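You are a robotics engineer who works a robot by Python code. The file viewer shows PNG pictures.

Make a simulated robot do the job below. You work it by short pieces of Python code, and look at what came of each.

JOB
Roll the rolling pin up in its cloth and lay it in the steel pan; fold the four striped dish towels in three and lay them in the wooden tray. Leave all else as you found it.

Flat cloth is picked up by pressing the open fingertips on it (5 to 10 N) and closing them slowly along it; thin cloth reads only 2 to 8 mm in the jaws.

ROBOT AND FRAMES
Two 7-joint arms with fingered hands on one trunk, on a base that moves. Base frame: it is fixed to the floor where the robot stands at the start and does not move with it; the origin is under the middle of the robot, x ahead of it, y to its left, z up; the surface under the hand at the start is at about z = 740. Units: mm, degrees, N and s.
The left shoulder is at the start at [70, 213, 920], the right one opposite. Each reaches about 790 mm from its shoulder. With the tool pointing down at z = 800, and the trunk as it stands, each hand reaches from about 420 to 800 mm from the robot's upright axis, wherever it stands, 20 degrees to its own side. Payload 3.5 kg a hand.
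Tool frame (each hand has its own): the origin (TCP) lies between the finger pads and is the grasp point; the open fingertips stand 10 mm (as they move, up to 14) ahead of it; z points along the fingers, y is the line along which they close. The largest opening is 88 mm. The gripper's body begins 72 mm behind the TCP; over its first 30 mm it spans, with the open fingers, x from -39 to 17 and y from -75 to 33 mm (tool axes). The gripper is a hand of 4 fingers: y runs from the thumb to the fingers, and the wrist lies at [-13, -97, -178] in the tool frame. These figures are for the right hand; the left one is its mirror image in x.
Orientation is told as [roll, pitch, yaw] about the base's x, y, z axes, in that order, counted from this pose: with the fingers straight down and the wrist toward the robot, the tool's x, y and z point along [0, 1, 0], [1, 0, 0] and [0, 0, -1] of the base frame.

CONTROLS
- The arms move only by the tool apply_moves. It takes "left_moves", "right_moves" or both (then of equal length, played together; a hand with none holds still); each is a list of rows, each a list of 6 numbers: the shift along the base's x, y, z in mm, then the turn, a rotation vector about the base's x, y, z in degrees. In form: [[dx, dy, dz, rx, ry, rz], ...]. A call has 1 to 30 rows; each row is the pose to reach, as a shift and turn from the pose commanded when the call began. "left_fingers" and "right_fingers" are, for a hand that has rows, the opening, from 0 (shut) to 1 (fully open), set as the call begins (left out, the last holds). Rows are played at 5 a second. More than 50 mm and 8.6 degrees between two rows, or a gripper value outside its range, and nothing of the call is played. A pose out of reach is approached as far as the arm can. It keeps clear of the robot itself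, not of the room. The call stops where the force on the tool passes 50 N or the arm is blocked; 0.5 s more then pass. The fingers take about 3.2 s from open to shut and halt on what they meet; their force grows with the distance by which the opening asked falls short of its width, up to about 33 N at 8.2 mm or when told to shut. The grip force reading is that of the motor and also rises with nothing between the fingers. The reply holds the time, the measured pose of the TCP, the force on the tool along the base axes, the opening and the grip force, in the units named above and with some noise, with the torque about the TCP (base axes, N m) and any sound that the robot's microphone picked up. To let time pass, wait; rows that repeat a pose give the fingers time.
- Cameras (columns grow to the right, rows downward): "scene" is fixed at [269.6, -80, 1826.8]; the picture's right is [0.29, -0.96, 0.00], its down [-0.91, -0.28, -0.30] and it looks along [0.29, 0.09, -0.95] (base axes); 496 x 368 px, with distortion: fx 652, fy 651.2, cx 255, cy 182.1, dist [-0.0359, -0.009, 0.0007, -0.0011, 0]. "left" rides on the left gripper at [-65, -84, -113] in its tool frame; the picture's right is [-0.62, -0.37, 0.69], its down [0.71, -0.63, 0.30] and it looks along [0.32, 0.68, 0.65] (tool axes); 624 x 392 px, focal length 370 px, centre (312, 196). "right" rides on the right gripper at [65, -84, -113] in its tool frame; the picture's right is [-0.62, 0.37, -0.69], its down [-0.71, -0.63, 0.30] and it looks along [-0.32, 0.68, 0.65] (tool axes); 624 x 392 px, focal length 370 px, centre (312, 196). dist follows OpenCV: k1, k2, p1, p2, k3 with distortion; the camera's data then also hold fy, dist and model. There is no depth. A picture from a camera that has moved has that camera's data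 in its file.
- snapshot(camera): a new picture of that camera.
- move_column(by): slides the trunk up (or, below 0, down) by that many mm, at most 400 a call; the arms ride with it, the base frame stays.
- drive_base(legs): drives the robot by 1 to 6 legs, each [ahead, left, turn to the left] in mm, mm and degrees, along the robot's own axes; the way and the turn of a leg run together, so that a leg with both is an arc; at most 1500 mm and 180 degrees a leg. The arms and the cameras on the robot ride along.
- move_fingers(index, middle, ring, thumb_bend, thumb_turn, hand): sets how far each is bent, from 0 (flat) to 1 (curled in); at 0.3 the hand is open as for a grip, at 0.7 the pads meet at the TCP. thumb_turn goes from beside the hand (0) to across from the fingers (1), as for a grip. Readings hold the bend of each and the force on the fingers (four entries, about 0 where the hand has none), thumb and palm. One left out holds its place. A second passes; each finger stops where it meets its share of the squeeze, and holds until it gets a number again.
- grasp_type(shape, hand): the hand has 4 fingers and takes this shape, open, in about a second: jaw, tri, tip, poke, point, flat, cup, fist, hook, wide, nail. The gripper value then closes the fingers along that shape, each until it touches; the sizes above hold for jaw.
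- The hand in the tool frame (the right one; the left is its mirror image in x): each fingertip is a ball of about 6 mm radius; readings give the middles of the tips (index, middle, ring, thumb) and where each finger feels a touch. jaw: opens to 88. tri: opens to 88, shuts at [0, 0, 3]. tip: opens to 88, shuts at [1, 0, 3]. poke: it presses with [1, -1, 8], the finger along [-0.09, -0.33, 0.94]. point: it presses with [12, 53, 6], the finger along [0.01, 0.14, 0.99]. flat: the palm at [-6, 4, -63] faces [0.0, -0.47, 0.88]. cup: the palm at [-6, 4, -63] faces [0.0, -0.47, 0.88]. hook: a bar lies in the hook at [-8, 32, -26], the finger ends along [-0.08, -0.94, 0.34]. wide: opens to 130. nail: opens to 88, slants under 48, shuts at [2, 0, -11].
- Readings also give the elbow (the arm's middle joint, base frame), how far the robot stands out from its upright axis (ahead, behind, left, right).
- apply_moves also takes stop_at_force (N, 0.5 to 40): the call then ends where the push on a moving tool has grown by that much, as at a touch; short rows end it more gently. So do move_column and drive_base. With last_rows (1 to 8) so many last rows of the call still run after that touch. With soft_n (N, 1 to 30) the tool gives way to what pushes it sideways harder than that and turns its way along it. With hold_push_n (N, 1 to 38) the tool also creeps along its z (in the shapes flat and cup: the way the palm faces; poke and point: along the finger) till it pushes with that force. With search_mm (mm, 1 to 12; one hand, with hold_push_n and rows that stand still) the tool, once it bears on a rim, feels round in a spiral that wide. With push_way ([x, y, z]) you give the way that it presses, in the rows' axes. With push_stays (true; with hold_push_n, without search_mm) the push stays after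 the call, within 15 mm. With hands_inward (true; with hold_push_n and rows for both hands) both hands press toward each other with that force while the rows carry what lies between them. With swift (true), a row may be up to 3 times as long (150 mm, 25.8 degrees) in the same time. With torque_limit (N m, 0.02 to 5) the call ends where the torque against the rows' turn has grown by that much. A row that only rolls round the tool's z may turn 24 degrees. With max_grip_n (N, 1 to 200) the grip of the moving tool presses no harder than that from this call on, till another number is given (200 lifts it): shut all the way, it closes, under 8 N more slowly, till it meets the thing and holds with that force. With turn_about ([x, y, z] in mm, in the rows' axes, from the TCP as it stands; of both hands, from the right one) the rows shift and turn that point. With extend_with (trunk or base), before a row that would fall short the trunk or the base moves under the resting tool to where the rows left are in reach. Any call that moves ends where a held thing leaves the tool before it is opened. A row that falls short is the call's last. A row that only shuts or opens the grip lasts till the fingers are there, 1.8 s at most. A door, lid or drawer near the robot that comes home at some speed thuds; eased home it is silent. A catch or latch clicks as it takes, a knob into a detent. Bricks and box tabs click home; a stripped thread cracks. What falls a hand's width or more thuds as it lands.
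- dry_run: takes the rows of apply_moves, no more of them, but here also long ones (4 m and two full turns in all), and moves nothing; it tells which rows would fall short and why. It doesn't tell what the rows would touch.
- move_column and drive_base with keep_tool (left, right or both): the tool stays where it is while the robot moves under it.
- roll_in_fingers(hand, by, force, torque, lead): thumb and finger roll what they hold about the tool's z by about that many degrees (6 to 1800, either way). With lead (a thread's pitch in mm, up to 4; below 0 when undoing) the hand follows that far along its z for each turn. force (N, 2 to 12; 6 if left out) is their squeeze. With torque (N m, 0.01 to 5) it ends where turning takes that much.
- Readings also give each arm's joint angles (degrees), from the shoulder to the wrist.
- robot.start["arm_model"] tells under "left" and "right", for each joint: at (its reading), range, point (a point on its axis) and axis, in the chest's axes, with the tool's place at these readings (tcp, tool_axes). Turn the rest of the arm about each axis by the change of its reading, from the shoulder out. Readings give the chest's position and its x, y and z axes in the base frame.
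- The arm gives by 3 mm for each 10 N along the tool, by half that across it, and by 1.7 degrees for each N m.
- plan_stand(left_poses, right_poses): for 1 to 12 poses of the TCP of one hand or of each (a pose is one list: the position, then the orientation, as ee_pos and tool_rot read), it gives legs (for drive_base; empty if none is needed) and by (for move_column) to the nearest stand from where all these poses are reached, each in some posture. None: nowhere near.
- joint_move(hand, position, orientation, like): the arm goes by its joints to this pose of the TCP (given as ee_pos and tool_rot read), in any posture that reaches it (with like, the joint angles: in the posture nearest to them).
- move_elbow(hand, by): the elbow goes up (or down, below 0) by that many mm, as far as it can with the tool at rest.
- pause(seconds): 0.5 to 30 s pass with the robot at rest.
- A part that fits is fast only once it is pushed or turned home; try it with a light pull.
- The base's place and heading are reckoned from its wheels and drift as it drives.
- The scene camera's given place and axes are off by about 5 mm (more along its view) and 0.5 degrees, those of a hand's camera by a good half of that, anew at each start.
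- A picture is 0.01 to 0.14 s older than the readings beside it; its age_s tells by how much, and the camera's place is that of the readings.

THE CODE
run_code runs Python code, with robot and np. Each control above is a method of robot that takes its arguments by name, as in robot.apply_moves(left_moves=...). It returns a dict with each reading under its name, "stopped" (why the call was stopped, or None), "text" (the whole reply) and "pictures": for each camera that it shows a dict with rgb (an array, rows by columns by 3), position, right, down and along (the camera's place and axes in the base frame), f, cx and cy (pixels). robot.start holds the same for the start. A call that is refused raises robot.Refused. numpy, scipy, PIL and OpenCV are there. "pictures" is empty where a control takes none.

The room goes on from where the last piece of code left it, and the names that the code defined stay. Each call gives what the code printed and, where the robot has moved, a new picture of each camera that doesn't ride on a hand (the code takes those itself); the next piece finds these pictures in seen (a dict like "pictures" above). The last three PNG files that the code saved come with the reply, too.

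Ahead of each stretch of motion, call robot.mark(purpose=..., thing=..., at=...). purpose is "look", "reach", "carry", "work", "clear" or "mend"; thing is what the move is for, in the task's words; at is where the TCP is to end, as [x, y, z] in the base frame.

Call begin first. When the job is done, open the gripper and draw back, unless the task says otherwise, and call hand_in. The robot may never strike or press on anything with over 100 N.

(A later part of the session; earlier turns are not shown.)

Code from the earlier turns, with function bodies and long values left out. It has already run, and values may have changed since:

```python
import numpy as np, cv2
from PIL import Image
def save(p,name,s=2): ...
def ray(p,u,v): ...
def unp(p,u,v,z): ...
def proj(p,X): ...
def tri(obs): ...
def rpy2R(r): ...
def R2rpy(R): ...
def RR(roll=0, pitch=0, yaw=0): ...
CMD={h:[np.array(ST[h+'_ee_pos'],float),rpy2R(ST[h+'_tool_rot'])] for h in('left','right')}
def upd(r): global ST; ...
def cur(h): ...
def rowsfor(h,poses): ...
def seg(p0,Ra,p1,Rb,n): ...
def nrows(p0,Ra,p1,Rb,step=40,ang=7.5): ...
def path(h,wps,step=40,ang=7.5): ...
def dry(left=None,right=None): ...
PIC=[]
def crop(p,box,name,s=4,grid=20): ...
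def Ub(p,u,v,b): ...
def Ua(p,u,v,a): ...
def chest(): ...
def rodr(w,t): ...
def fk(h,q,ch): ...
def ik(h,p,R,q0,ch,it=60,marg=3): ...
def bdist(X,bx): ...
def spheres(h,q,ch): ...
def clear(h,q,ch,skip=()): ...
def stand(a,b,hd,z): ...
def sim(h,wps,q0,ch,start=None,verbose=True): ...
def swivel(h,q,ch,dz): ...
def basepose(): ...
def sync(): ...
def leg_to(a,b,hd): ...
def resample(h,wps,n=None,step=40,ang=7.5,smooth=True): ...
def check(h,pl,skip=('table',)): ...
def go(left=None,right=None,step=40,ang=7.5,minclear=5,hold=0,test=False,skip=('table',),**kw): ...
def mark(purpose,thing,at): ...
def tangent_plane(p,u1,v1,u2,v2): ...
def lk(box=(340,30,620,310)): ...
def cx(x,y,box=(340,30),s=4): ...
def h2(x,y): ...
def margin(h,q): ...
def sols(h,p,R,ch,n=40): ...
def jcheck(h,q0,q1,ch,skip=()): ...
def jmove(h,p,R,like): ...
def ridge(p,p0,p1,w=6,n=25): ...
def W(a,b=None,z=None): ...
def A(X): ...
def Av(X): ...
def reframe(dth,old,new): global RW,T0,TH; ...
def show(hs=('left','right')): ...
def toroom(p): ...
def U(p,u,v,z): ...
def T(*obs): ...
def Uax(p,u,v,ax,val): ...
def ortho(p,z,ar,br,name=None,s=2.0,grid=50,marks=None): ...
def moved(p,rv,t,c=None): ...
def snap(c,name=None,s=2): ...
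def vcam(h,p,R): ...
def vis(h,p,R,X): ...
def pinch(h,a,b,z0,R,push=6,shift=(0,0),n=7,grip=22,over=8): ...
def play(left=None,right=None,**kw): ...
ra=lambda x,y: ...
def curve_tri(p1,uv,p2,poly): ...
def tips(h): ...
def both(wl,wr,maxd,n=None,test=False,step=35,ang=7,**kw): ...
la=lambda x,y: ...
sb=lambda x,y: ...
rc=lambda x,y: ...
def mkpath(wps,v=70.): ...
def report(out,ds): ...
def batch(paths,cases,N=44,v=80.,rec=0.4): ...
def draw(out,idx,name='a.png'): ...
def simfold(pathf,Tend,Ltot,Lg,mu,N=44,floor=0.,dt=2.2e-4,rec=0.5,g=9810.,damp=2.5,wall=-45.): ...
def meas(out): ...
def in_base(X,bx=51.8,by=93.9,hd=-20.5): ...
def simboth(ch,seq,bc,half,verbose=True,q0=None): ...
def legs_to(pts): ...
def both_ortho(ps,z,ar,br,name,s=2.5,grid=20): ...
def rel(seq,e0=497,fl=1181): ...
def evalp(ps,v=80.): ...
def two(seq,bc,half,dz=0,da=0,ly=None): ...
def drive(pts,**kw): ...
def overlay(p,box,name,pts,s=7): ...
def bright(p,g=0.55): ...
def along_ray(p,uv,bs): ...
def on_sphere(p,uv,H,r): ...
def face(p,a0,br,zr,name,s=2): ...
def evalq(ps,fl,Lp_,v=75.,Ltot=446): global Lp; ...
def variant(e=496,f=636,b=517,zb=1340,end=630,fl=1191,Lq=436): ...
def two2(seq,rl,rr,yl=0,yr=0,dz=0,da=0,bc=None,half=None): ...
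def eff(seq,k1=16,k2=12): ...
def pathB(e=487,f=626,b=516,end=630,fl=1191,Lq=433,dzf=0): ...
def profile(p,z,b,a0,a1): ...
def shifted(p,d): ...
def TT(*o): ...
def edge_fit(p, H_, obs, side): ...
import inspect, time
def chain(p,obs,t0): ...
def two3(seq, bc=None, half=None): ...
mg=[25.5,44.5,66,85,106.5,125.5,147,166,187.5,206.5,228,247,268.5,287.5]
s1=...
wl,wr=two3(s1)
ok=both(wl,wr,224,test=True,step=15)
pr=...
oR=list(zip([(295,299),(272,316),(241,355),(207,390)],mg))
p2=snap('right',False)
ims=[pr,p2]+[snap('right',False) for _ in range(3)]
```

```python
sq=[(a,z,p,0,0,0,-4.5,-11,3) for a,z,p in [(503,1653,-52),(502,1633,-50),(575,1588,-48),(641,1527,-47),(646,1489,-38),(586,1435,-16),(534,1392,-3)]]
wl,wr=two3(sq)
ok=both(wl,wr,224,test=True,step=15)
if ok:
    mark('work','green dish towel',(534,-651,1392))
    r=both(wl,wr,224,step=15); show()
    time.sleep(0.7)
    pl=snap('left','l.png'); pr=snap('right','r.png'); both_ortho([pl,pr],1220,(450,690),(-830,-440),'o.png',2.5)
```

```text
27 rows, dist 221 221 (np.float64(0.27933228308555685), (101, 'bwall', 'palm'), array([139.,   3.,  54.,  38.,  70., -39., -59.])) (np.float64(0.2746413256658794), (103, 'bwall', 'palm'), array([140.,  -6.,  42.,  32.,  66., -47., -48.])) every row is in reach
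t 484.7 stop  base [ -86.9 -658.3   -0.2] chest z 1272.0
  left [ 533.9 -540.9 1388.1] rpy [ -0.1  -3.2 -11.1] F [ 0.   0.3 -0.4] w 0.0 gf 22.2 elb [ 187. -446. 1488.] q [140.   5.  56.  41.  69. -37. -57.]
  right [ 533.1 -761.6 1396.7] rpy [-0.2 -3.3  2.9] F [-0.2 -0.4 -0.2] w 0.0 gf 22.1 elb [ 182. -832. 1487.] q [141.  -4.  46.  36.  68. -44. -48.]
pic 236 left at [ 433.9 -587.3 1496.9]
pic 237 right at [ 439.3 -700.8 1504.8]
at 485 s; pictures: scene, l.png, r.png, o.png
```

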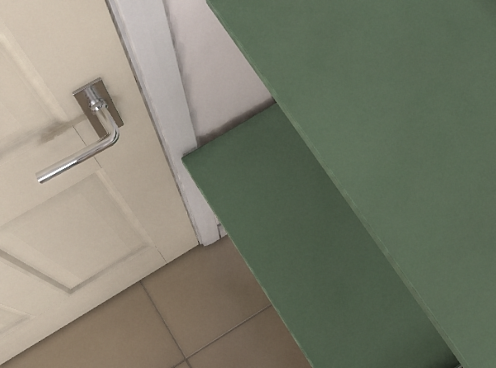

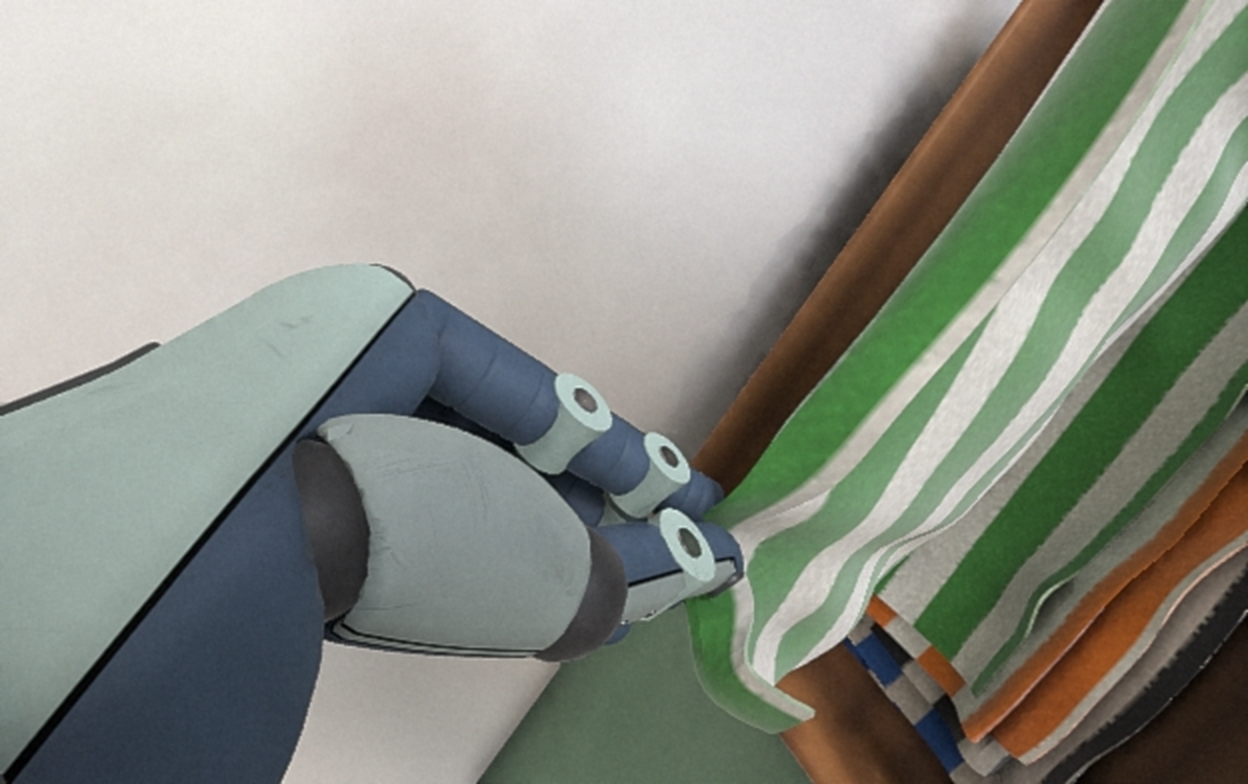

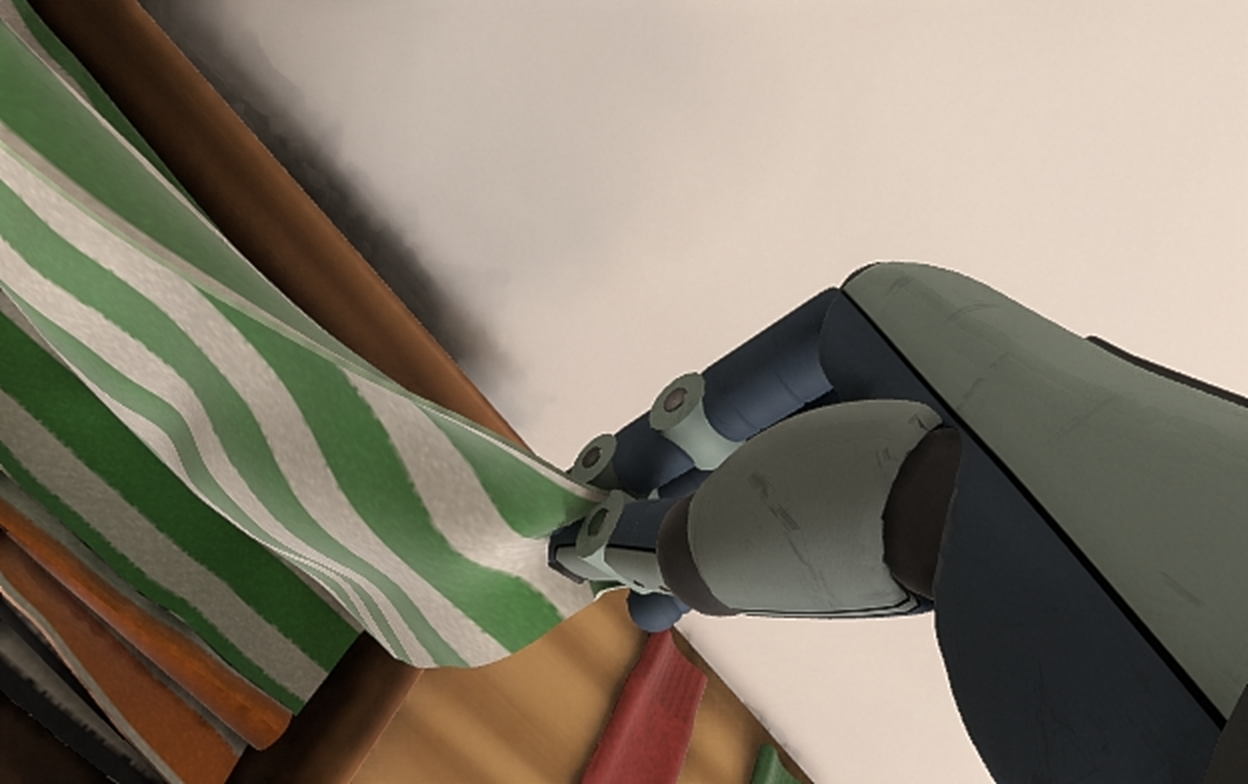

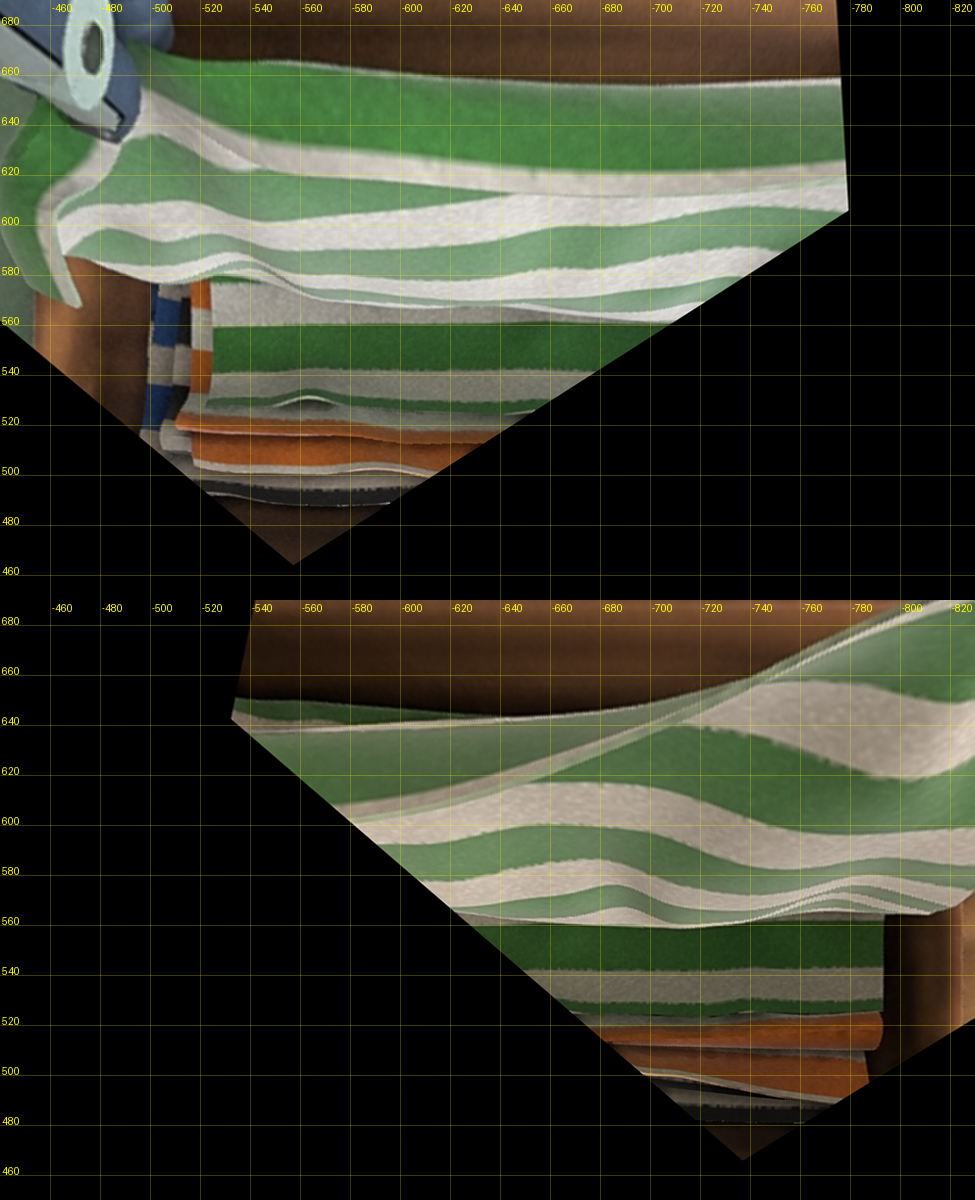

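```python
BC=-657
sq=[(518,1355,-4,0,0,0,-4.5,-11,3),(538,1323,-8,0,0,-1,-4,-11,3),(571,1290,-9,0,0,-2,-3,-11,3),(598,1266,-8,0,0,-3,-1,-11,3),(614,1253,-6,0,0,-4,0,-11,3)]
wl,wr=two3(sq)
ok=both(wl,wr,224,test=True,step=15,skip=('tray','shelf'))
if ok:
    mark('work','green dish towel',(614,-657,1253))
    r=both(wl,wr,224,step=15,skip=('tray','shelf')); show()
    time.sleep(0.5)
    pl=snap('left','l.png'); pr=snap('right','r.png'); both_ortho([pl,pr],1225,(520,700),(-830,-440),'o.png',2.5)
```

```text
13 rows, dist 221 221 (np.float64(0.27863260754034364), (85, 'trayL', 'palm'), array([122.,  10.,  61.,  47.,  55., -17., -53.])) (np.float64(0.26026612155893475), (68, 'trayR', 'palm'), array([122.,   2.,  55.,  40.,  56., -20., -45.])) every row is in reach
t 488.7 stop  base [ -86.9 -658.3   -0.2] chest z 1270.9
  left [ 611.1 -545.7 1252. ] rpy [ -0.1  -6.1 -11. ] F [ 0.2  0.3 -0.3] w 0.0 gf 21.9 elb [ 237. -419. 1422.] q [124.  10.  59.  49.  53. -18. -51.]
  right [ 616.9 -767.5 1252.9] rpy [-0.1 -6.3  3.2] F [-0.6 -0.1 -0.3] w 0.0 gf 21.7 elb [ 235. -868. 1424.] q [124.   4.  52.  45.  53. -20. -41.]
pic 238 left at [ 505.5 -591.8 1356.1]
pic 239 right at [ 516.8 -707.9 1356.6]
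at 489 s; pictures: scene, l.png, r.png, o.png
```

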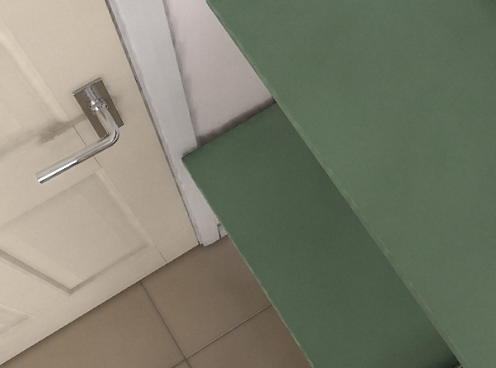

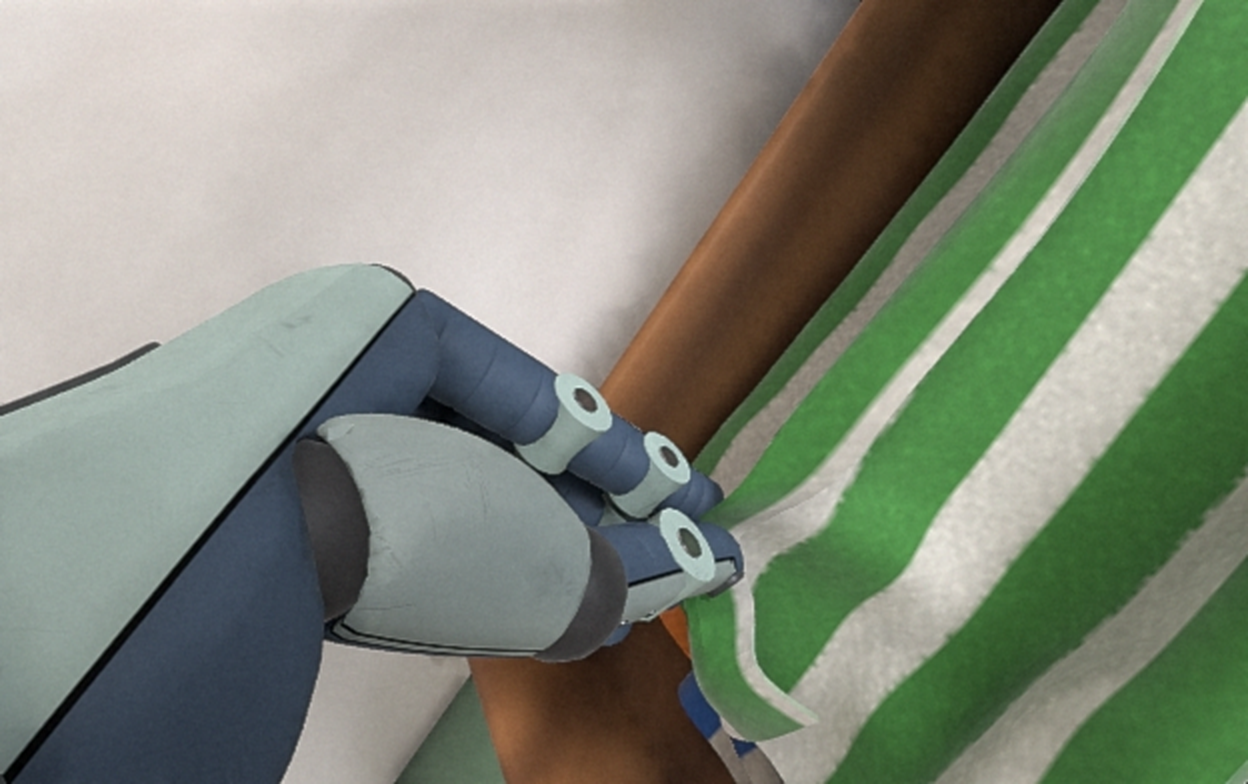

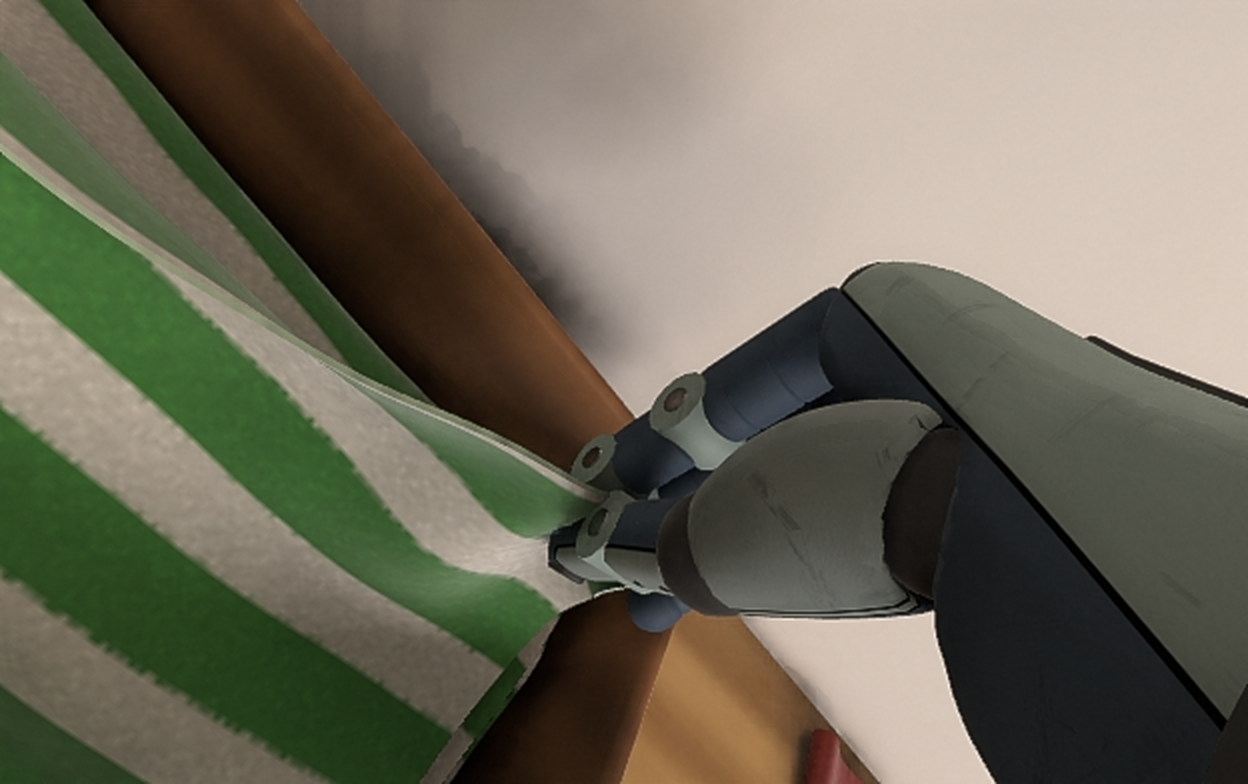

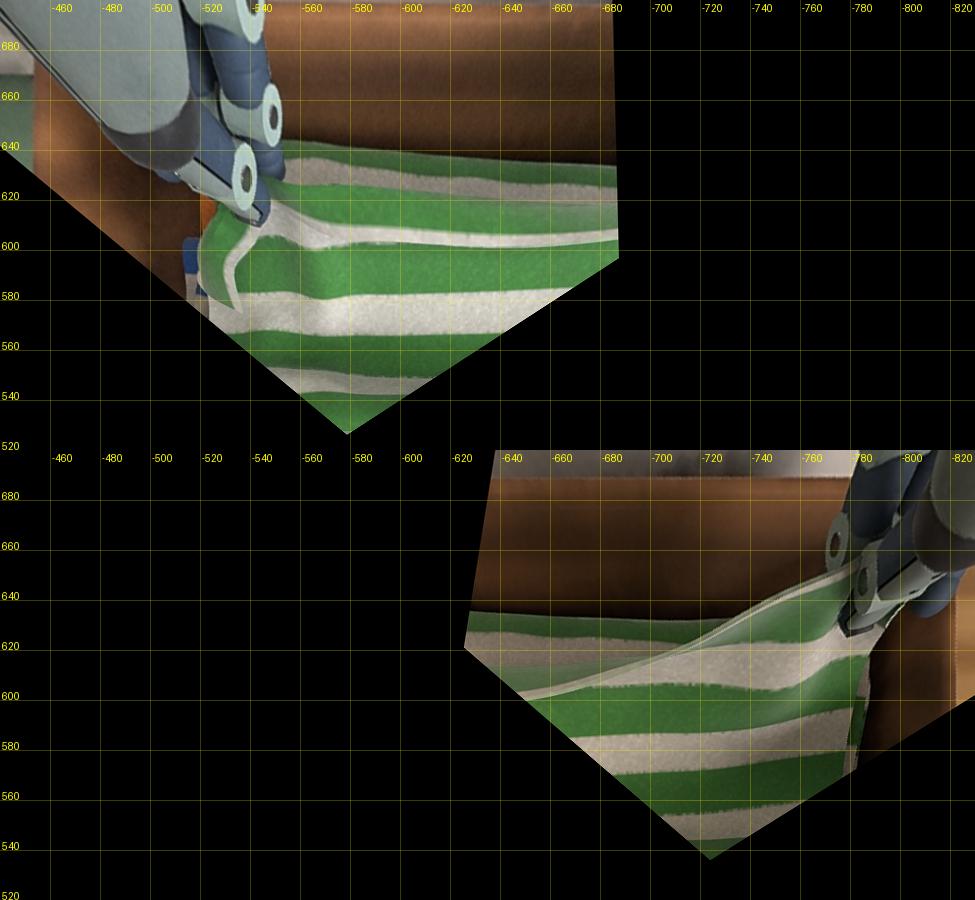

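```python
mark('clear','green dish towel',A(cur('left')[0]))
r=play(left=[tuple(CMD['left'])]*4,right=[tuple(CMD['right'])]*4,left_fingers=0.4,right_fingers=0.33); show()
pl=snap('left','l.png'); pr=snap('right','r.png')
```

```text
t 491.1 stop  base [ -86.9 -658.3   -0.2] chest z 1270.9
  left [ 610.7 -546.2 1252.9] rpy [ -0.1  -6.1 -11. ] F [ 0.   0.3 -0.3] w 34.7 gf 0.0 elb [ 238. -420. 1422.] q [124.  10.  59.  49.  53. -18. -51.]
  right [ 617.1 -767.5 1253.1] rpy [-0.1 -6.2  3.2] F [-0.1  0.2 -0.3] w 30.9 gf 0.1 elb [ 235. -868. 1424.] q [124.   3.  52.  45.  53. -21. -41.]
pic 240 left at [ 505.2 -592.1 1357.1]
pic 241 right at [ 517.1 -708.  1356.8]
at 491 s; pictures: scene, l.png, r.png
```

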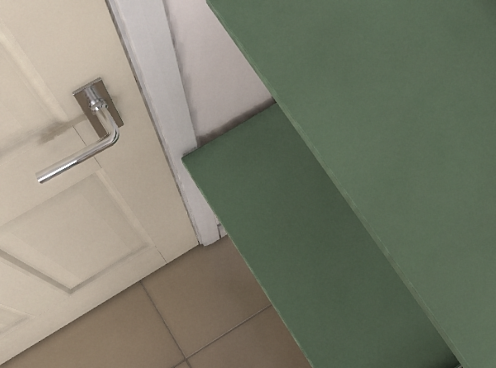

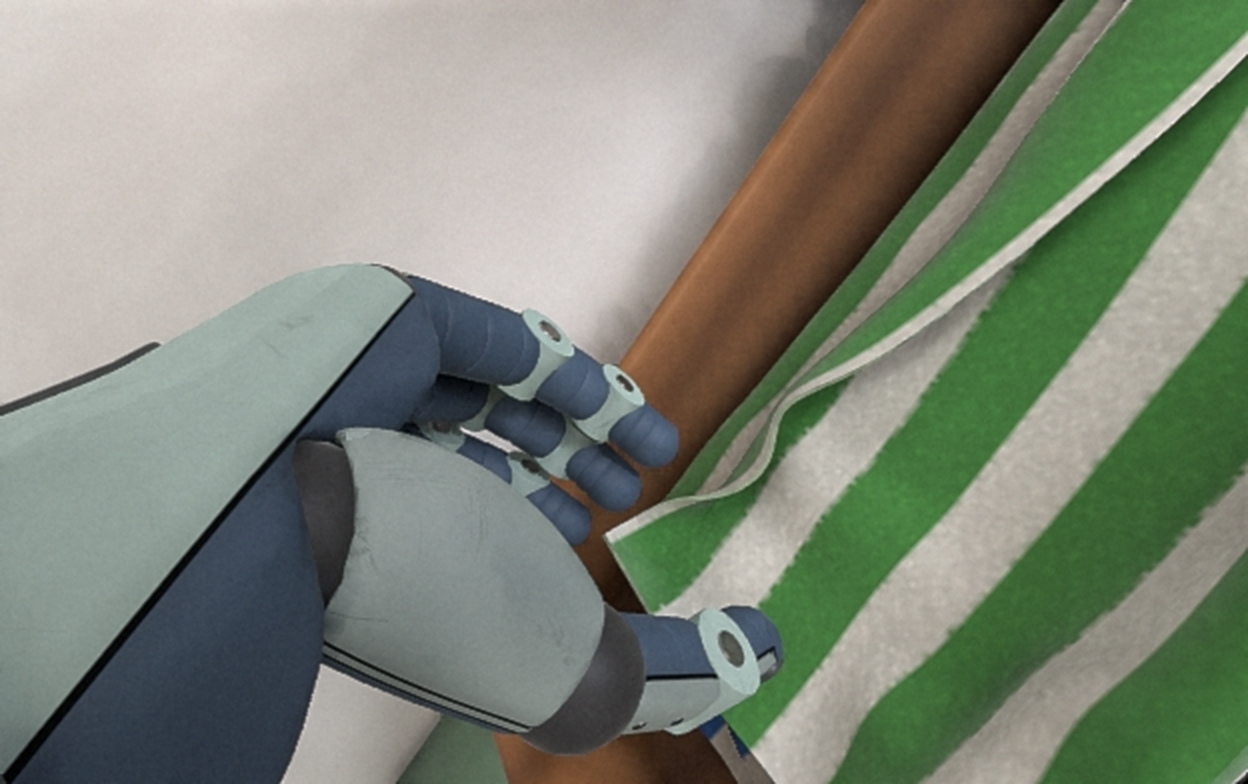

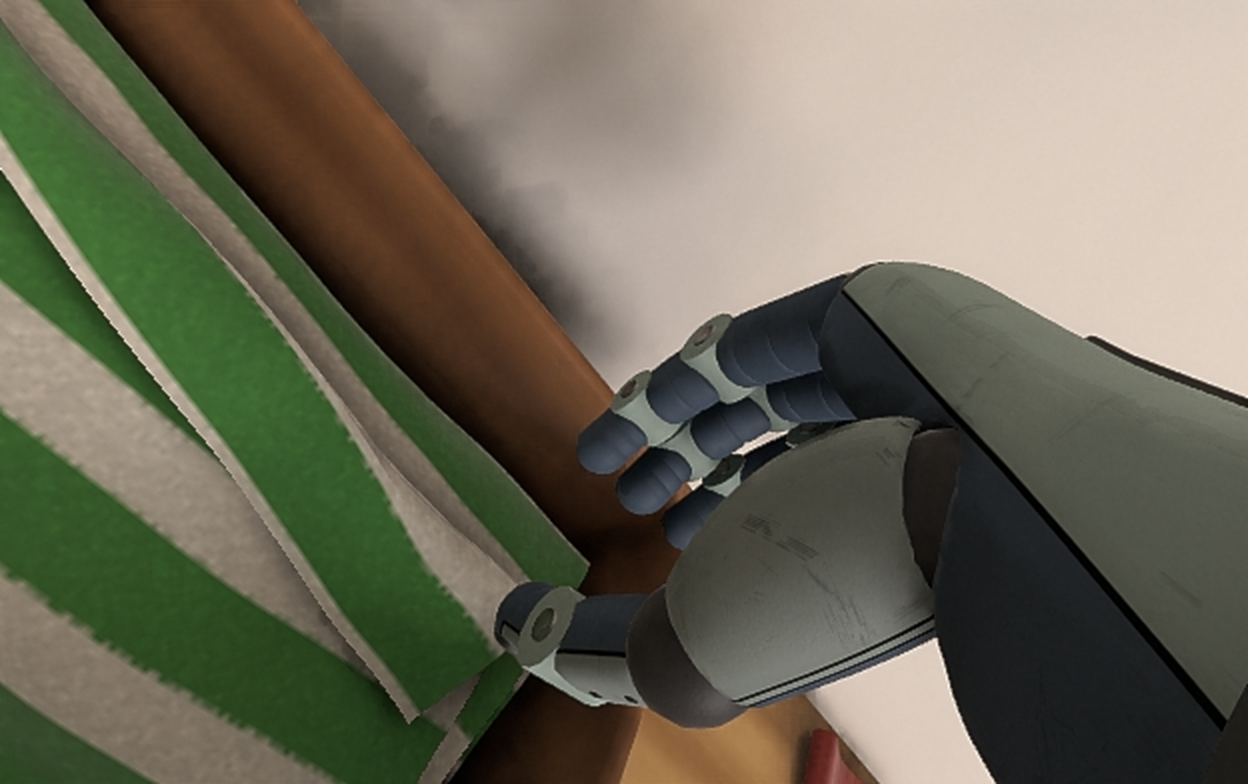

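```python
both_ortho([pl,pr],1228,(540,680),(-820,-480),'o.png',3.2,10)
crop(pl,(280,0,624,300),'a.png',3.5); crop(pr,(0,0,320,392),'b.png',3)
```

```text
Traceback (most recent call last):
  File "code260", line 2, in <module>
    crop(pl,(280,0,624,300),'a.png',3.5); crop(pr,(0,0,320,392),'b.png',3)
    ~~~~^^^^^^^^^^^^^^^^^^^^^^^^^^^^^^^^
  File "code5", line 5, in crop
    im=Image.fromarray(p['rgb']).crop(box).resize(((x1-x0)*s,(y1-y0)*s),Image.BICUBIC)
TypeError: 'float' object cannot be interpreted as an integer
at 491 s; pictures: o.png
```

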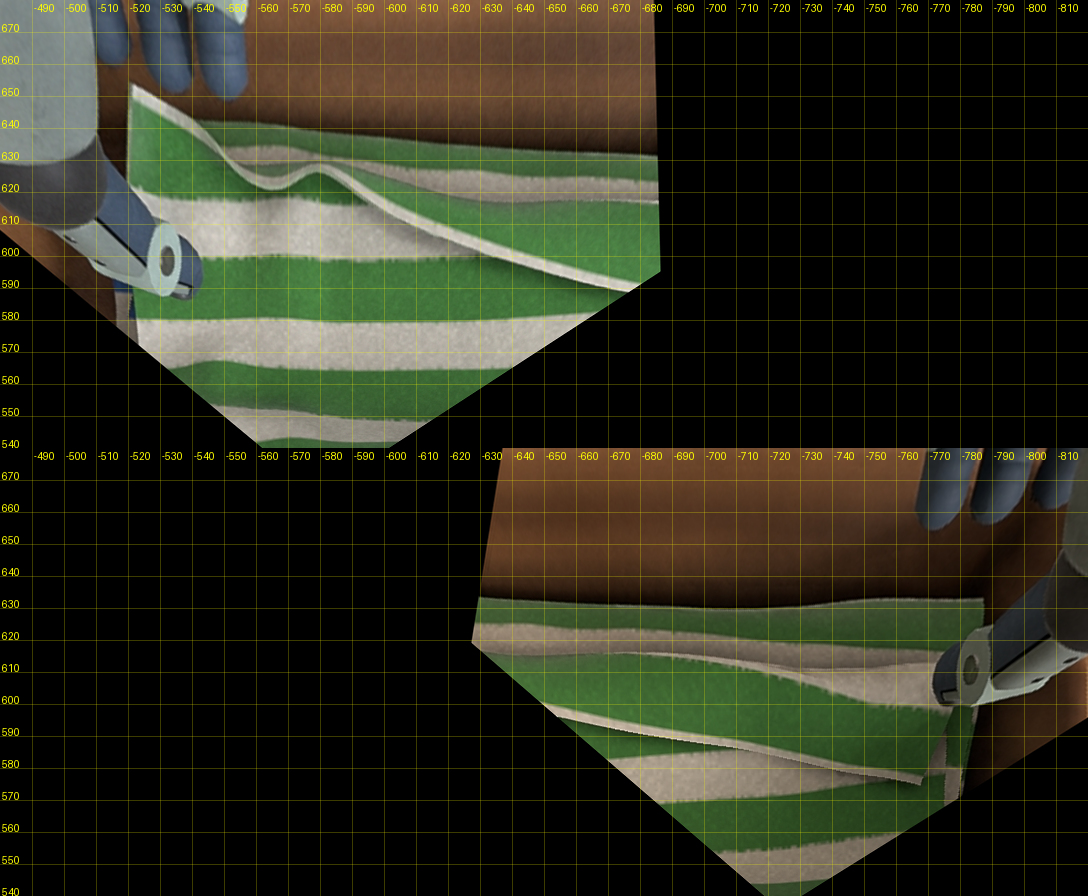

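```python
p=PIC[239]
o=list(zip([(295.5,298),(279.5,306),(251,333),(225,364.5),(211,389)],mg))
for t0 in (152,156,160):
    print(t0,np.round(chain(p,o,t0)).astype(int).tolist())
# cuff's right edge now, chained from the corner
oc=list(zip([(204,361),(207,358),(247,327)],[0,4,25.5]))
for t0 in (150,160,170):
    print('cuff',t0,np.round(chain(pr,oc,t0)).astype(int).tolist())
# top layer profile on the left at b about -545
p=pl; line=[(303,270),(307,268),(328,305),(349,330),(375,374)]
crop(pl,(290,150,560,392),'a.png',4); crop(pr,(100,200,320,392),'b.png',5)
print(TT((PIC[237],147,357),(PIC[236],487,348)) if False else '')
```

```text
152 [[605, -775, 1253], [610, -781, 1235], [603, -786, 1216], [592, -790, 1201], [588, -799, 1182]]
156 [[607, -777, 1250], [612, -783, 1233], [605, -787, 1213], [593, -791, 1199], [588, -801, 1180]]
160 [[610, -779, 1247], [614, -784, 1230], [607, -789, 1210], [594, -792, 1196], [589, -802, 1178]]
cuff 150 [[574, -766, 1231], [576, -768, 1228], [596, -776, 1229]]
cuff 160 [[577, -770, 1222], [580, -772, 1220], [600, -779, 1222]]
cuff 170 [[581, -774, 1214], [584, -775, 1211], [604, -782, 1217]]
at 491 s; pictures: a.png, b.png
```

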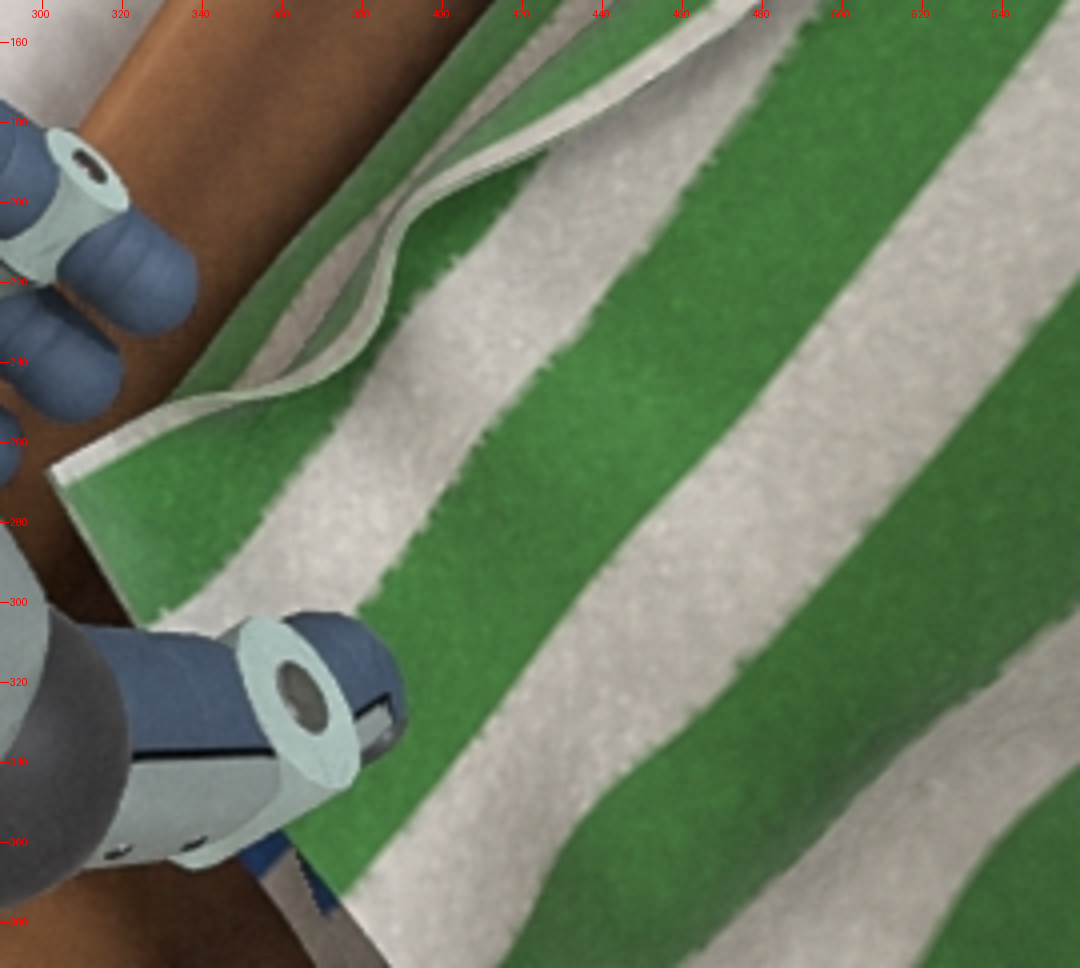

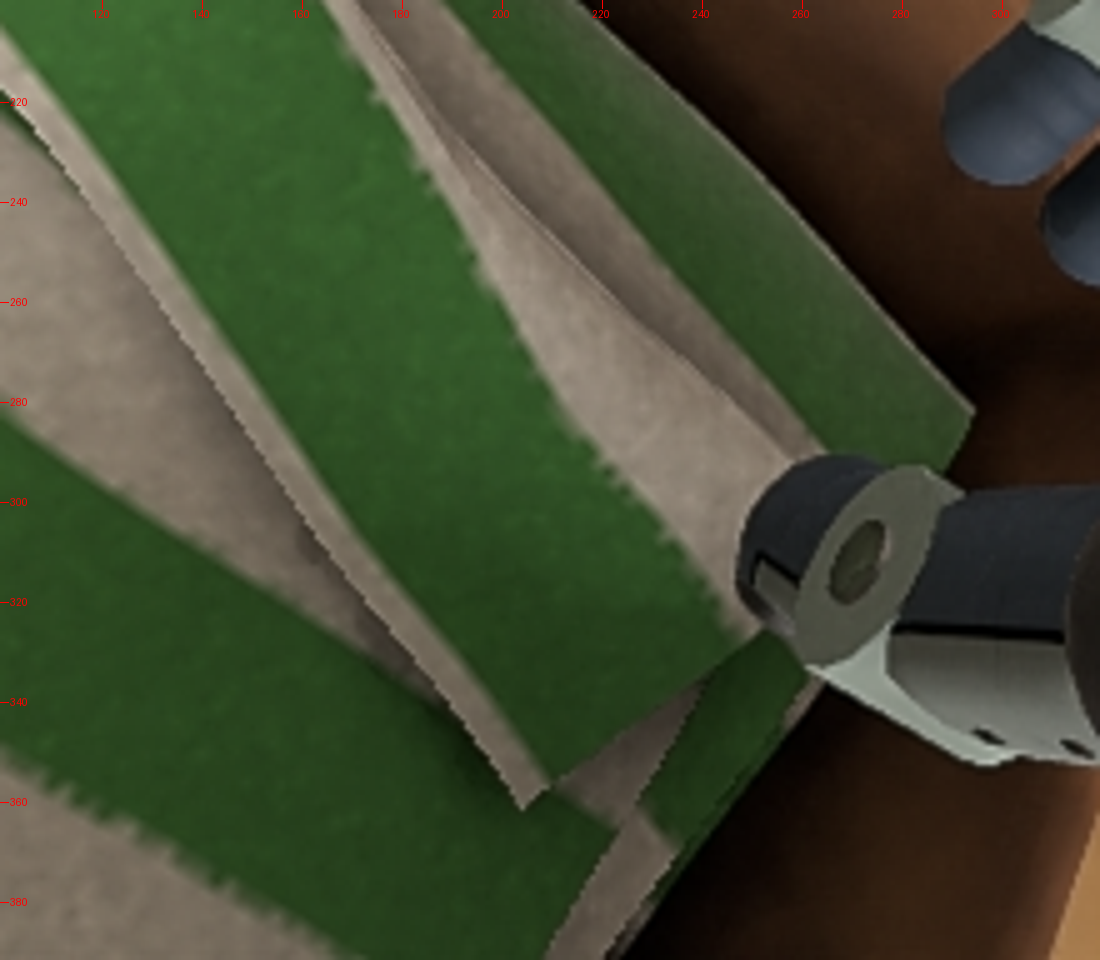

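```python
prA,plA=pr,pl
wl=[(W(603,-556,1272),RR(0,-7,-16)),(W(572,-615,1258),RR(0,-10,-32))]
wr=[(W(605,-775,1295),RR(0,-6,8)),(W(470,-880,1400),RR(8,-3,32))]
Gt=np.array([[a,b,1220] for a in (500,560,620,660) for b in (-520,-600,-700,-790)],float)
print(vis('right',*wr[-1],Gt).mean())
ok=both(wl,wr,500,test=True,step=30,ang=8,skip=('tray','shelf'))
if ok:
    mark('mend','green dish towel',(572,-615,1258))
    r=both(wl,wr,500,step=30,ang=8,skip=('tray','shelf'),left_fingers=0.03); show()
    pl=snap('left','l.png'); pr=snap('right','r.png')
```

```text
0.8125
9 rows, dist 220 317 (np.float64(0.2626771364958902), (96, 'trayL', 'palm'), array([125.,  16.,  66.,  65.,  44., -18., -58.])) (np.float64(0.0708191637024313), (91, 'trayR', 'palm'), array([149.,  27.,  48.,  56.,  58., -58., -73.])) every row is in reach
t 494.0 stop  base [ -86.9 -658.3   -0.2] chest z 1271.3
  left [ 571.7 -615.1 1258.4] rpy [ -0.1  -9.8 -31.8] F [ 0.   0.3 -0.4] w 2.4 gf 0.0 elb [ 229. -390. 1429.] q [125.  16.  65.  65.  44. -18. -57.]
  right [ 468.2 -880.  1400.6] rpy [ 8.1 -3.2 31.7] F [-0.3  0.1 -0.1] w 30.9 gf 0.1 elb [ 136. -989. 1495.] q [149.  27.  49.  58.  59. -57. -72.]
pic 242 left at [ 451.  -616.7 1356.2]
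pic 243 right at [ 364.7 -886.5 1517.2]
at 494 s; pictures: scene, l.png, r.png
```

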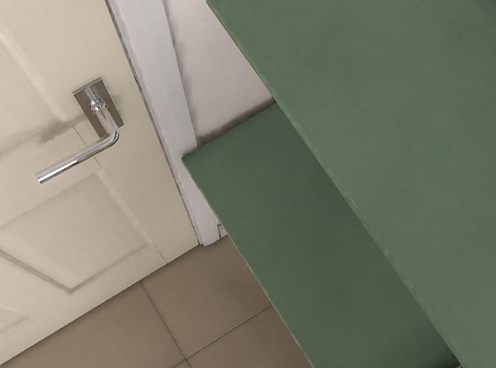

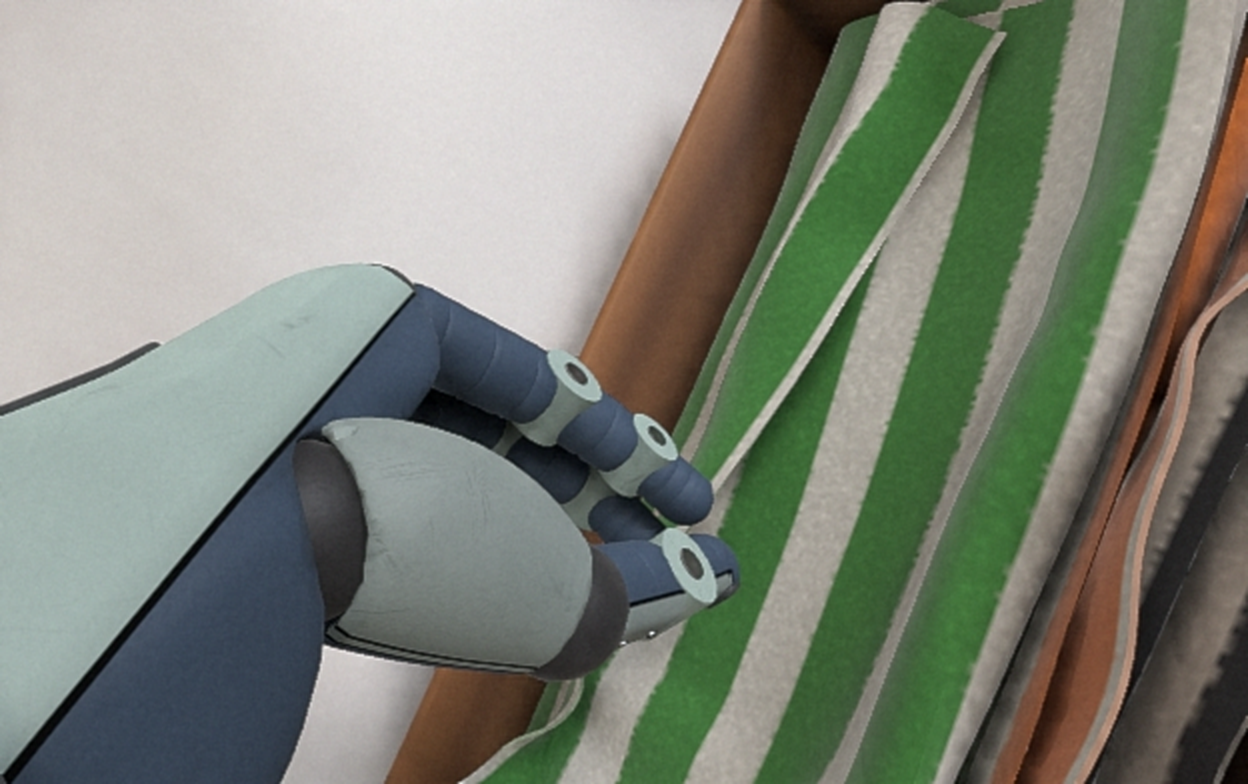

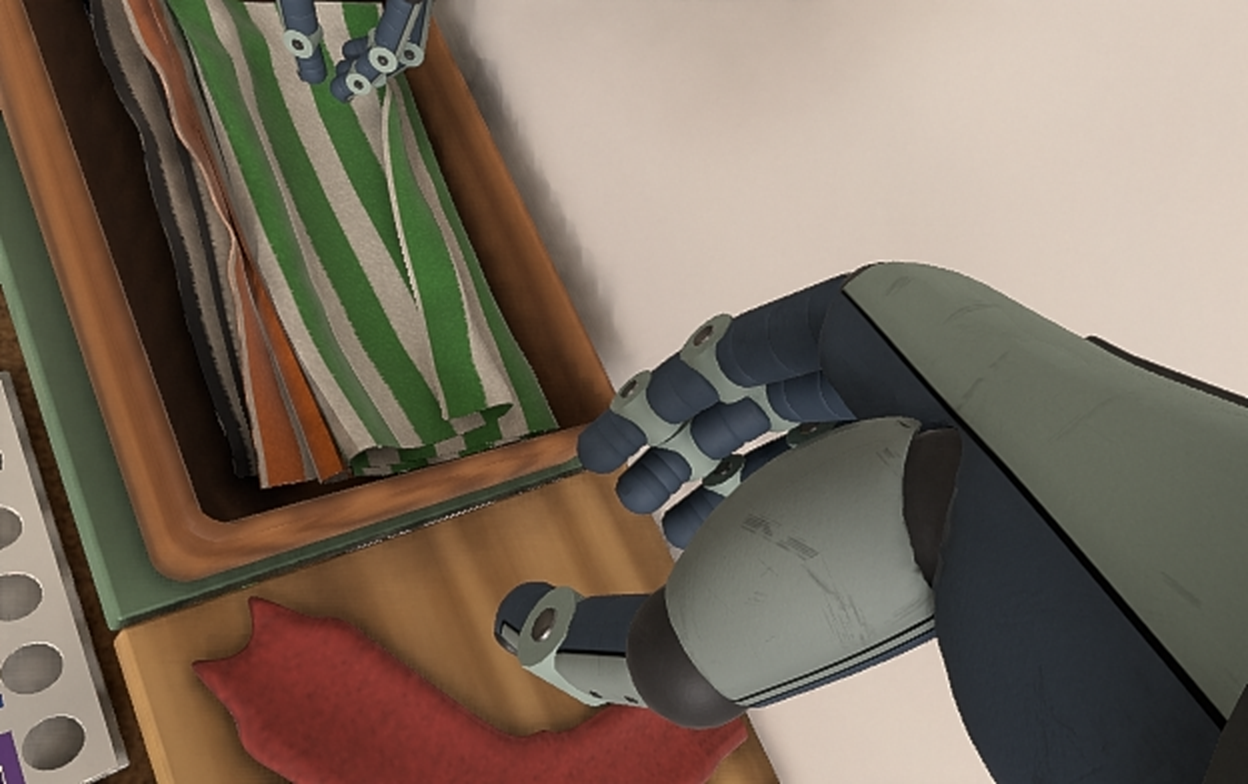

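```python
h2=lambda L:[(x/2-.25,y/2-.25) for x,y in L]
def ct(n,p1,L1,p2,L2): print(n,[(np.round(X).astype(int).tolist(),e) for X,e in (curve_tri(p1,uv,p2,h2(L2)) for uv in h2(L1))])
hemA=[(785,410),(850,372),(950,308),(1050,230),(1150,145),(1247,58)]
hemB=[(680,545),(722,485),(790,392),(860,282),(930,172),(975,92),(1003,36)]
ct('hem',plA,hemA,pl,hemB)
ct('m44',plA,[(770,597),(850,490),(935,375),(1010,268)],pl,[(615,783),(650,700),(685,620),(722,530),(738,470)])
ct('m66',plA,[(830,650),(930,540),(1040,410),(1140,262),(1247,100)],pl,[(685,783),(745,650),(810,480),(845,350),(875,262)])
ct('m85',plA,[(900,690),(1040,555),(1150,400),(1247,268)],pl,[(757,783),(820,620),(880,460),(930,300),(965,170),(990,70)])
ct('m106',plA,[(1000,700),(1120,595),(1247,465)],pl,[(812,783),(880,640),(950,480),(1005,310),(1045,170),(1072,10)])
print('corner',TT((prA,204,361),(pr,221.5,209.5)),TT((pl,502,17.5),(prA,204,361)),TT((pl,502,17.5),(pr,221.5,209.5)))
print('m85 edge',TT((prA,222,365),(pr,230,216)),TT((pl,501,5),(prA,222,365)))
crop(pr,(160,150,300,250),'a.png',9)
```

```text
hem [([930, -547, 905], np.float64(39.0)), ([706, -597, 1126], np.float64(18.0)), ([625, -621, 1204], np.float64(0.1)), ([616, -646, 1204], np.float64(0.0)), ([612, -672, 1200], np.float64(0.3)), ([607, -694, 1199], np.float64(0.1))]
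m44 [([623, -535, 1195], np.float64(12.3)), ([621, -571, 1198], np.float64(0.2)), ([625, -607, 1193], np.float64(0.2)), ([624, -637, 1196], np.float64(0.1))]
m66 [([608, -533, 1182], np.float64(33.0)), ([596, -574, 1197], np.float64(0.2)), ([595, -611, 1197], np.float64(0.6)), ([603, -650, 1190], np.float64(0.3)), ([604, -688, 1194], np.float64(0.2))]
m85 [([593, -537, 1170], np.float64(45.8)), ([577, -586, 1195], np.float64(0.7)), ([583, -625, 1187], np.float64(0.4)), ([588, -659, 1181], np.float64(0.3))]
m106 [([571, -554, 1178], np.float64(36.9)), ([561, -588, 1196], np.float64(0.1)), ([561, -621, 1192], np.float64(0.5))]
corner ([591.1, -784.3, 1191.1], np.float64(0.6)) ([581.4, -778.0, 1208.0], np.float64(7.4)) ([584.7, -787.1, 1200.5], np.float64(0.7))
m85 edge ([596.2, -793.7, 1191.8], np.float64(1.3)) ([583.9, -785.5, 1210.0], np.float64(8.2))
at 494 s; pictures: a.png
```

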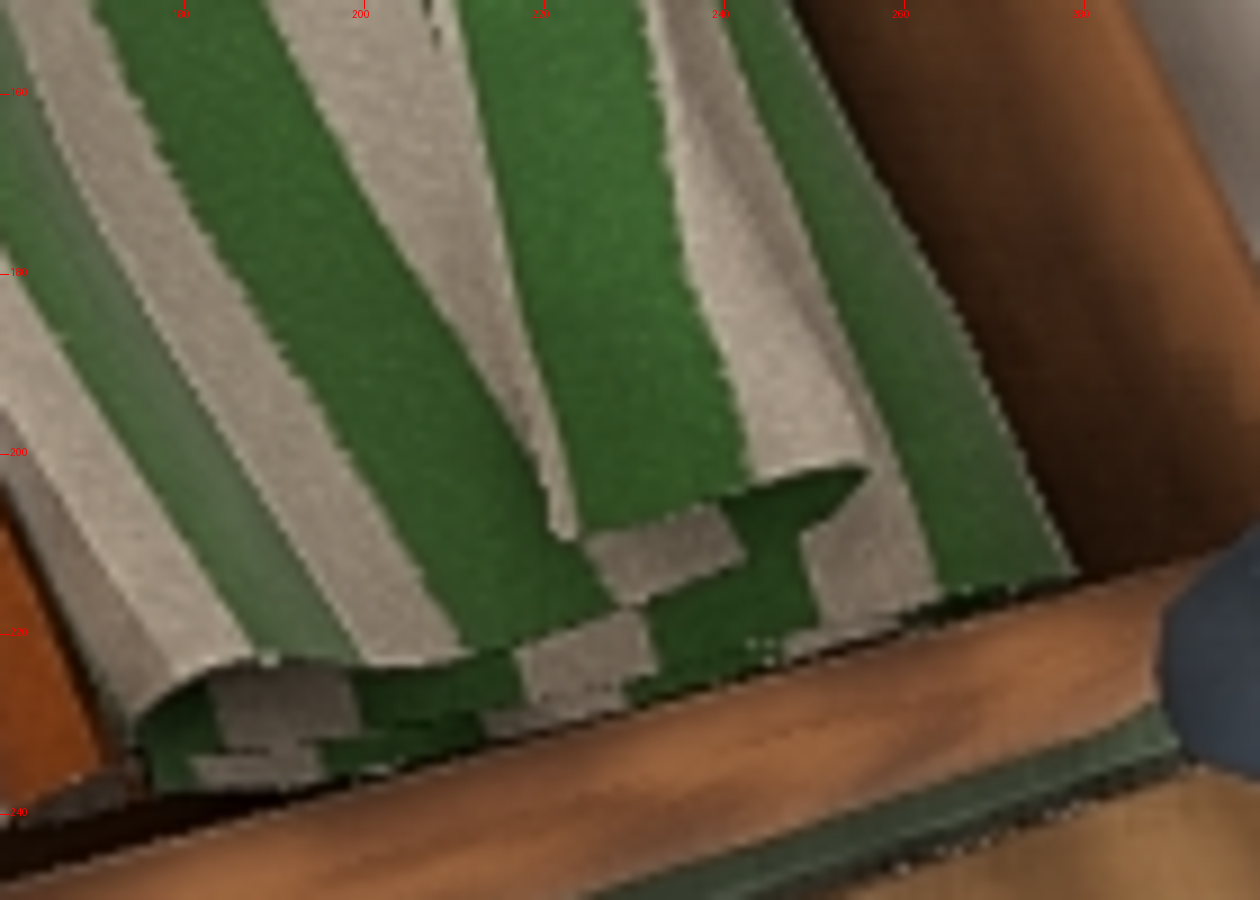

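```python
plB=pl
Rs=RR(0,-10,-32)
mark('mend','green dish towel',(594,-600,1220))
r=go(left=[(W(594,-600,1220),Rs)],step=10,skip=('tray','shelf')); show(['left'])
pl=snap('left','l.png'); pr2=snap('right',False); print(tips('left'))
overlay(pr2,(120,0,260,140),'a.png',[(t,'red') for t in tips('left')],7)
```

```text
t 495.4 stop  base [ -86.9 -658.3   -0.2] chest z 1271.4
  left [ 595.  -599.6 1219.9] rpy [ -0.2  -9.8 -31.8] F [ 0.2  0.3 -0.2] w 2.4 gf 0.0 elb [ 243. -387. 1403.] q [119.  17.  65.  61.  41. -17. -62.]
pic 244 left at [ 474.5 -601.2 1317.6]
pic 245 right at [ 365.8 -886.2 1517. ]
[[ 598.5 -607.8 1219.1]
 [ 606.7 -596.  1218.6]
 [ 613.8 -583.8 1221.4]
 [ 588.3 -595.8 1214.7]]
at 495 s; pictures: scene, l.png, a.png
```

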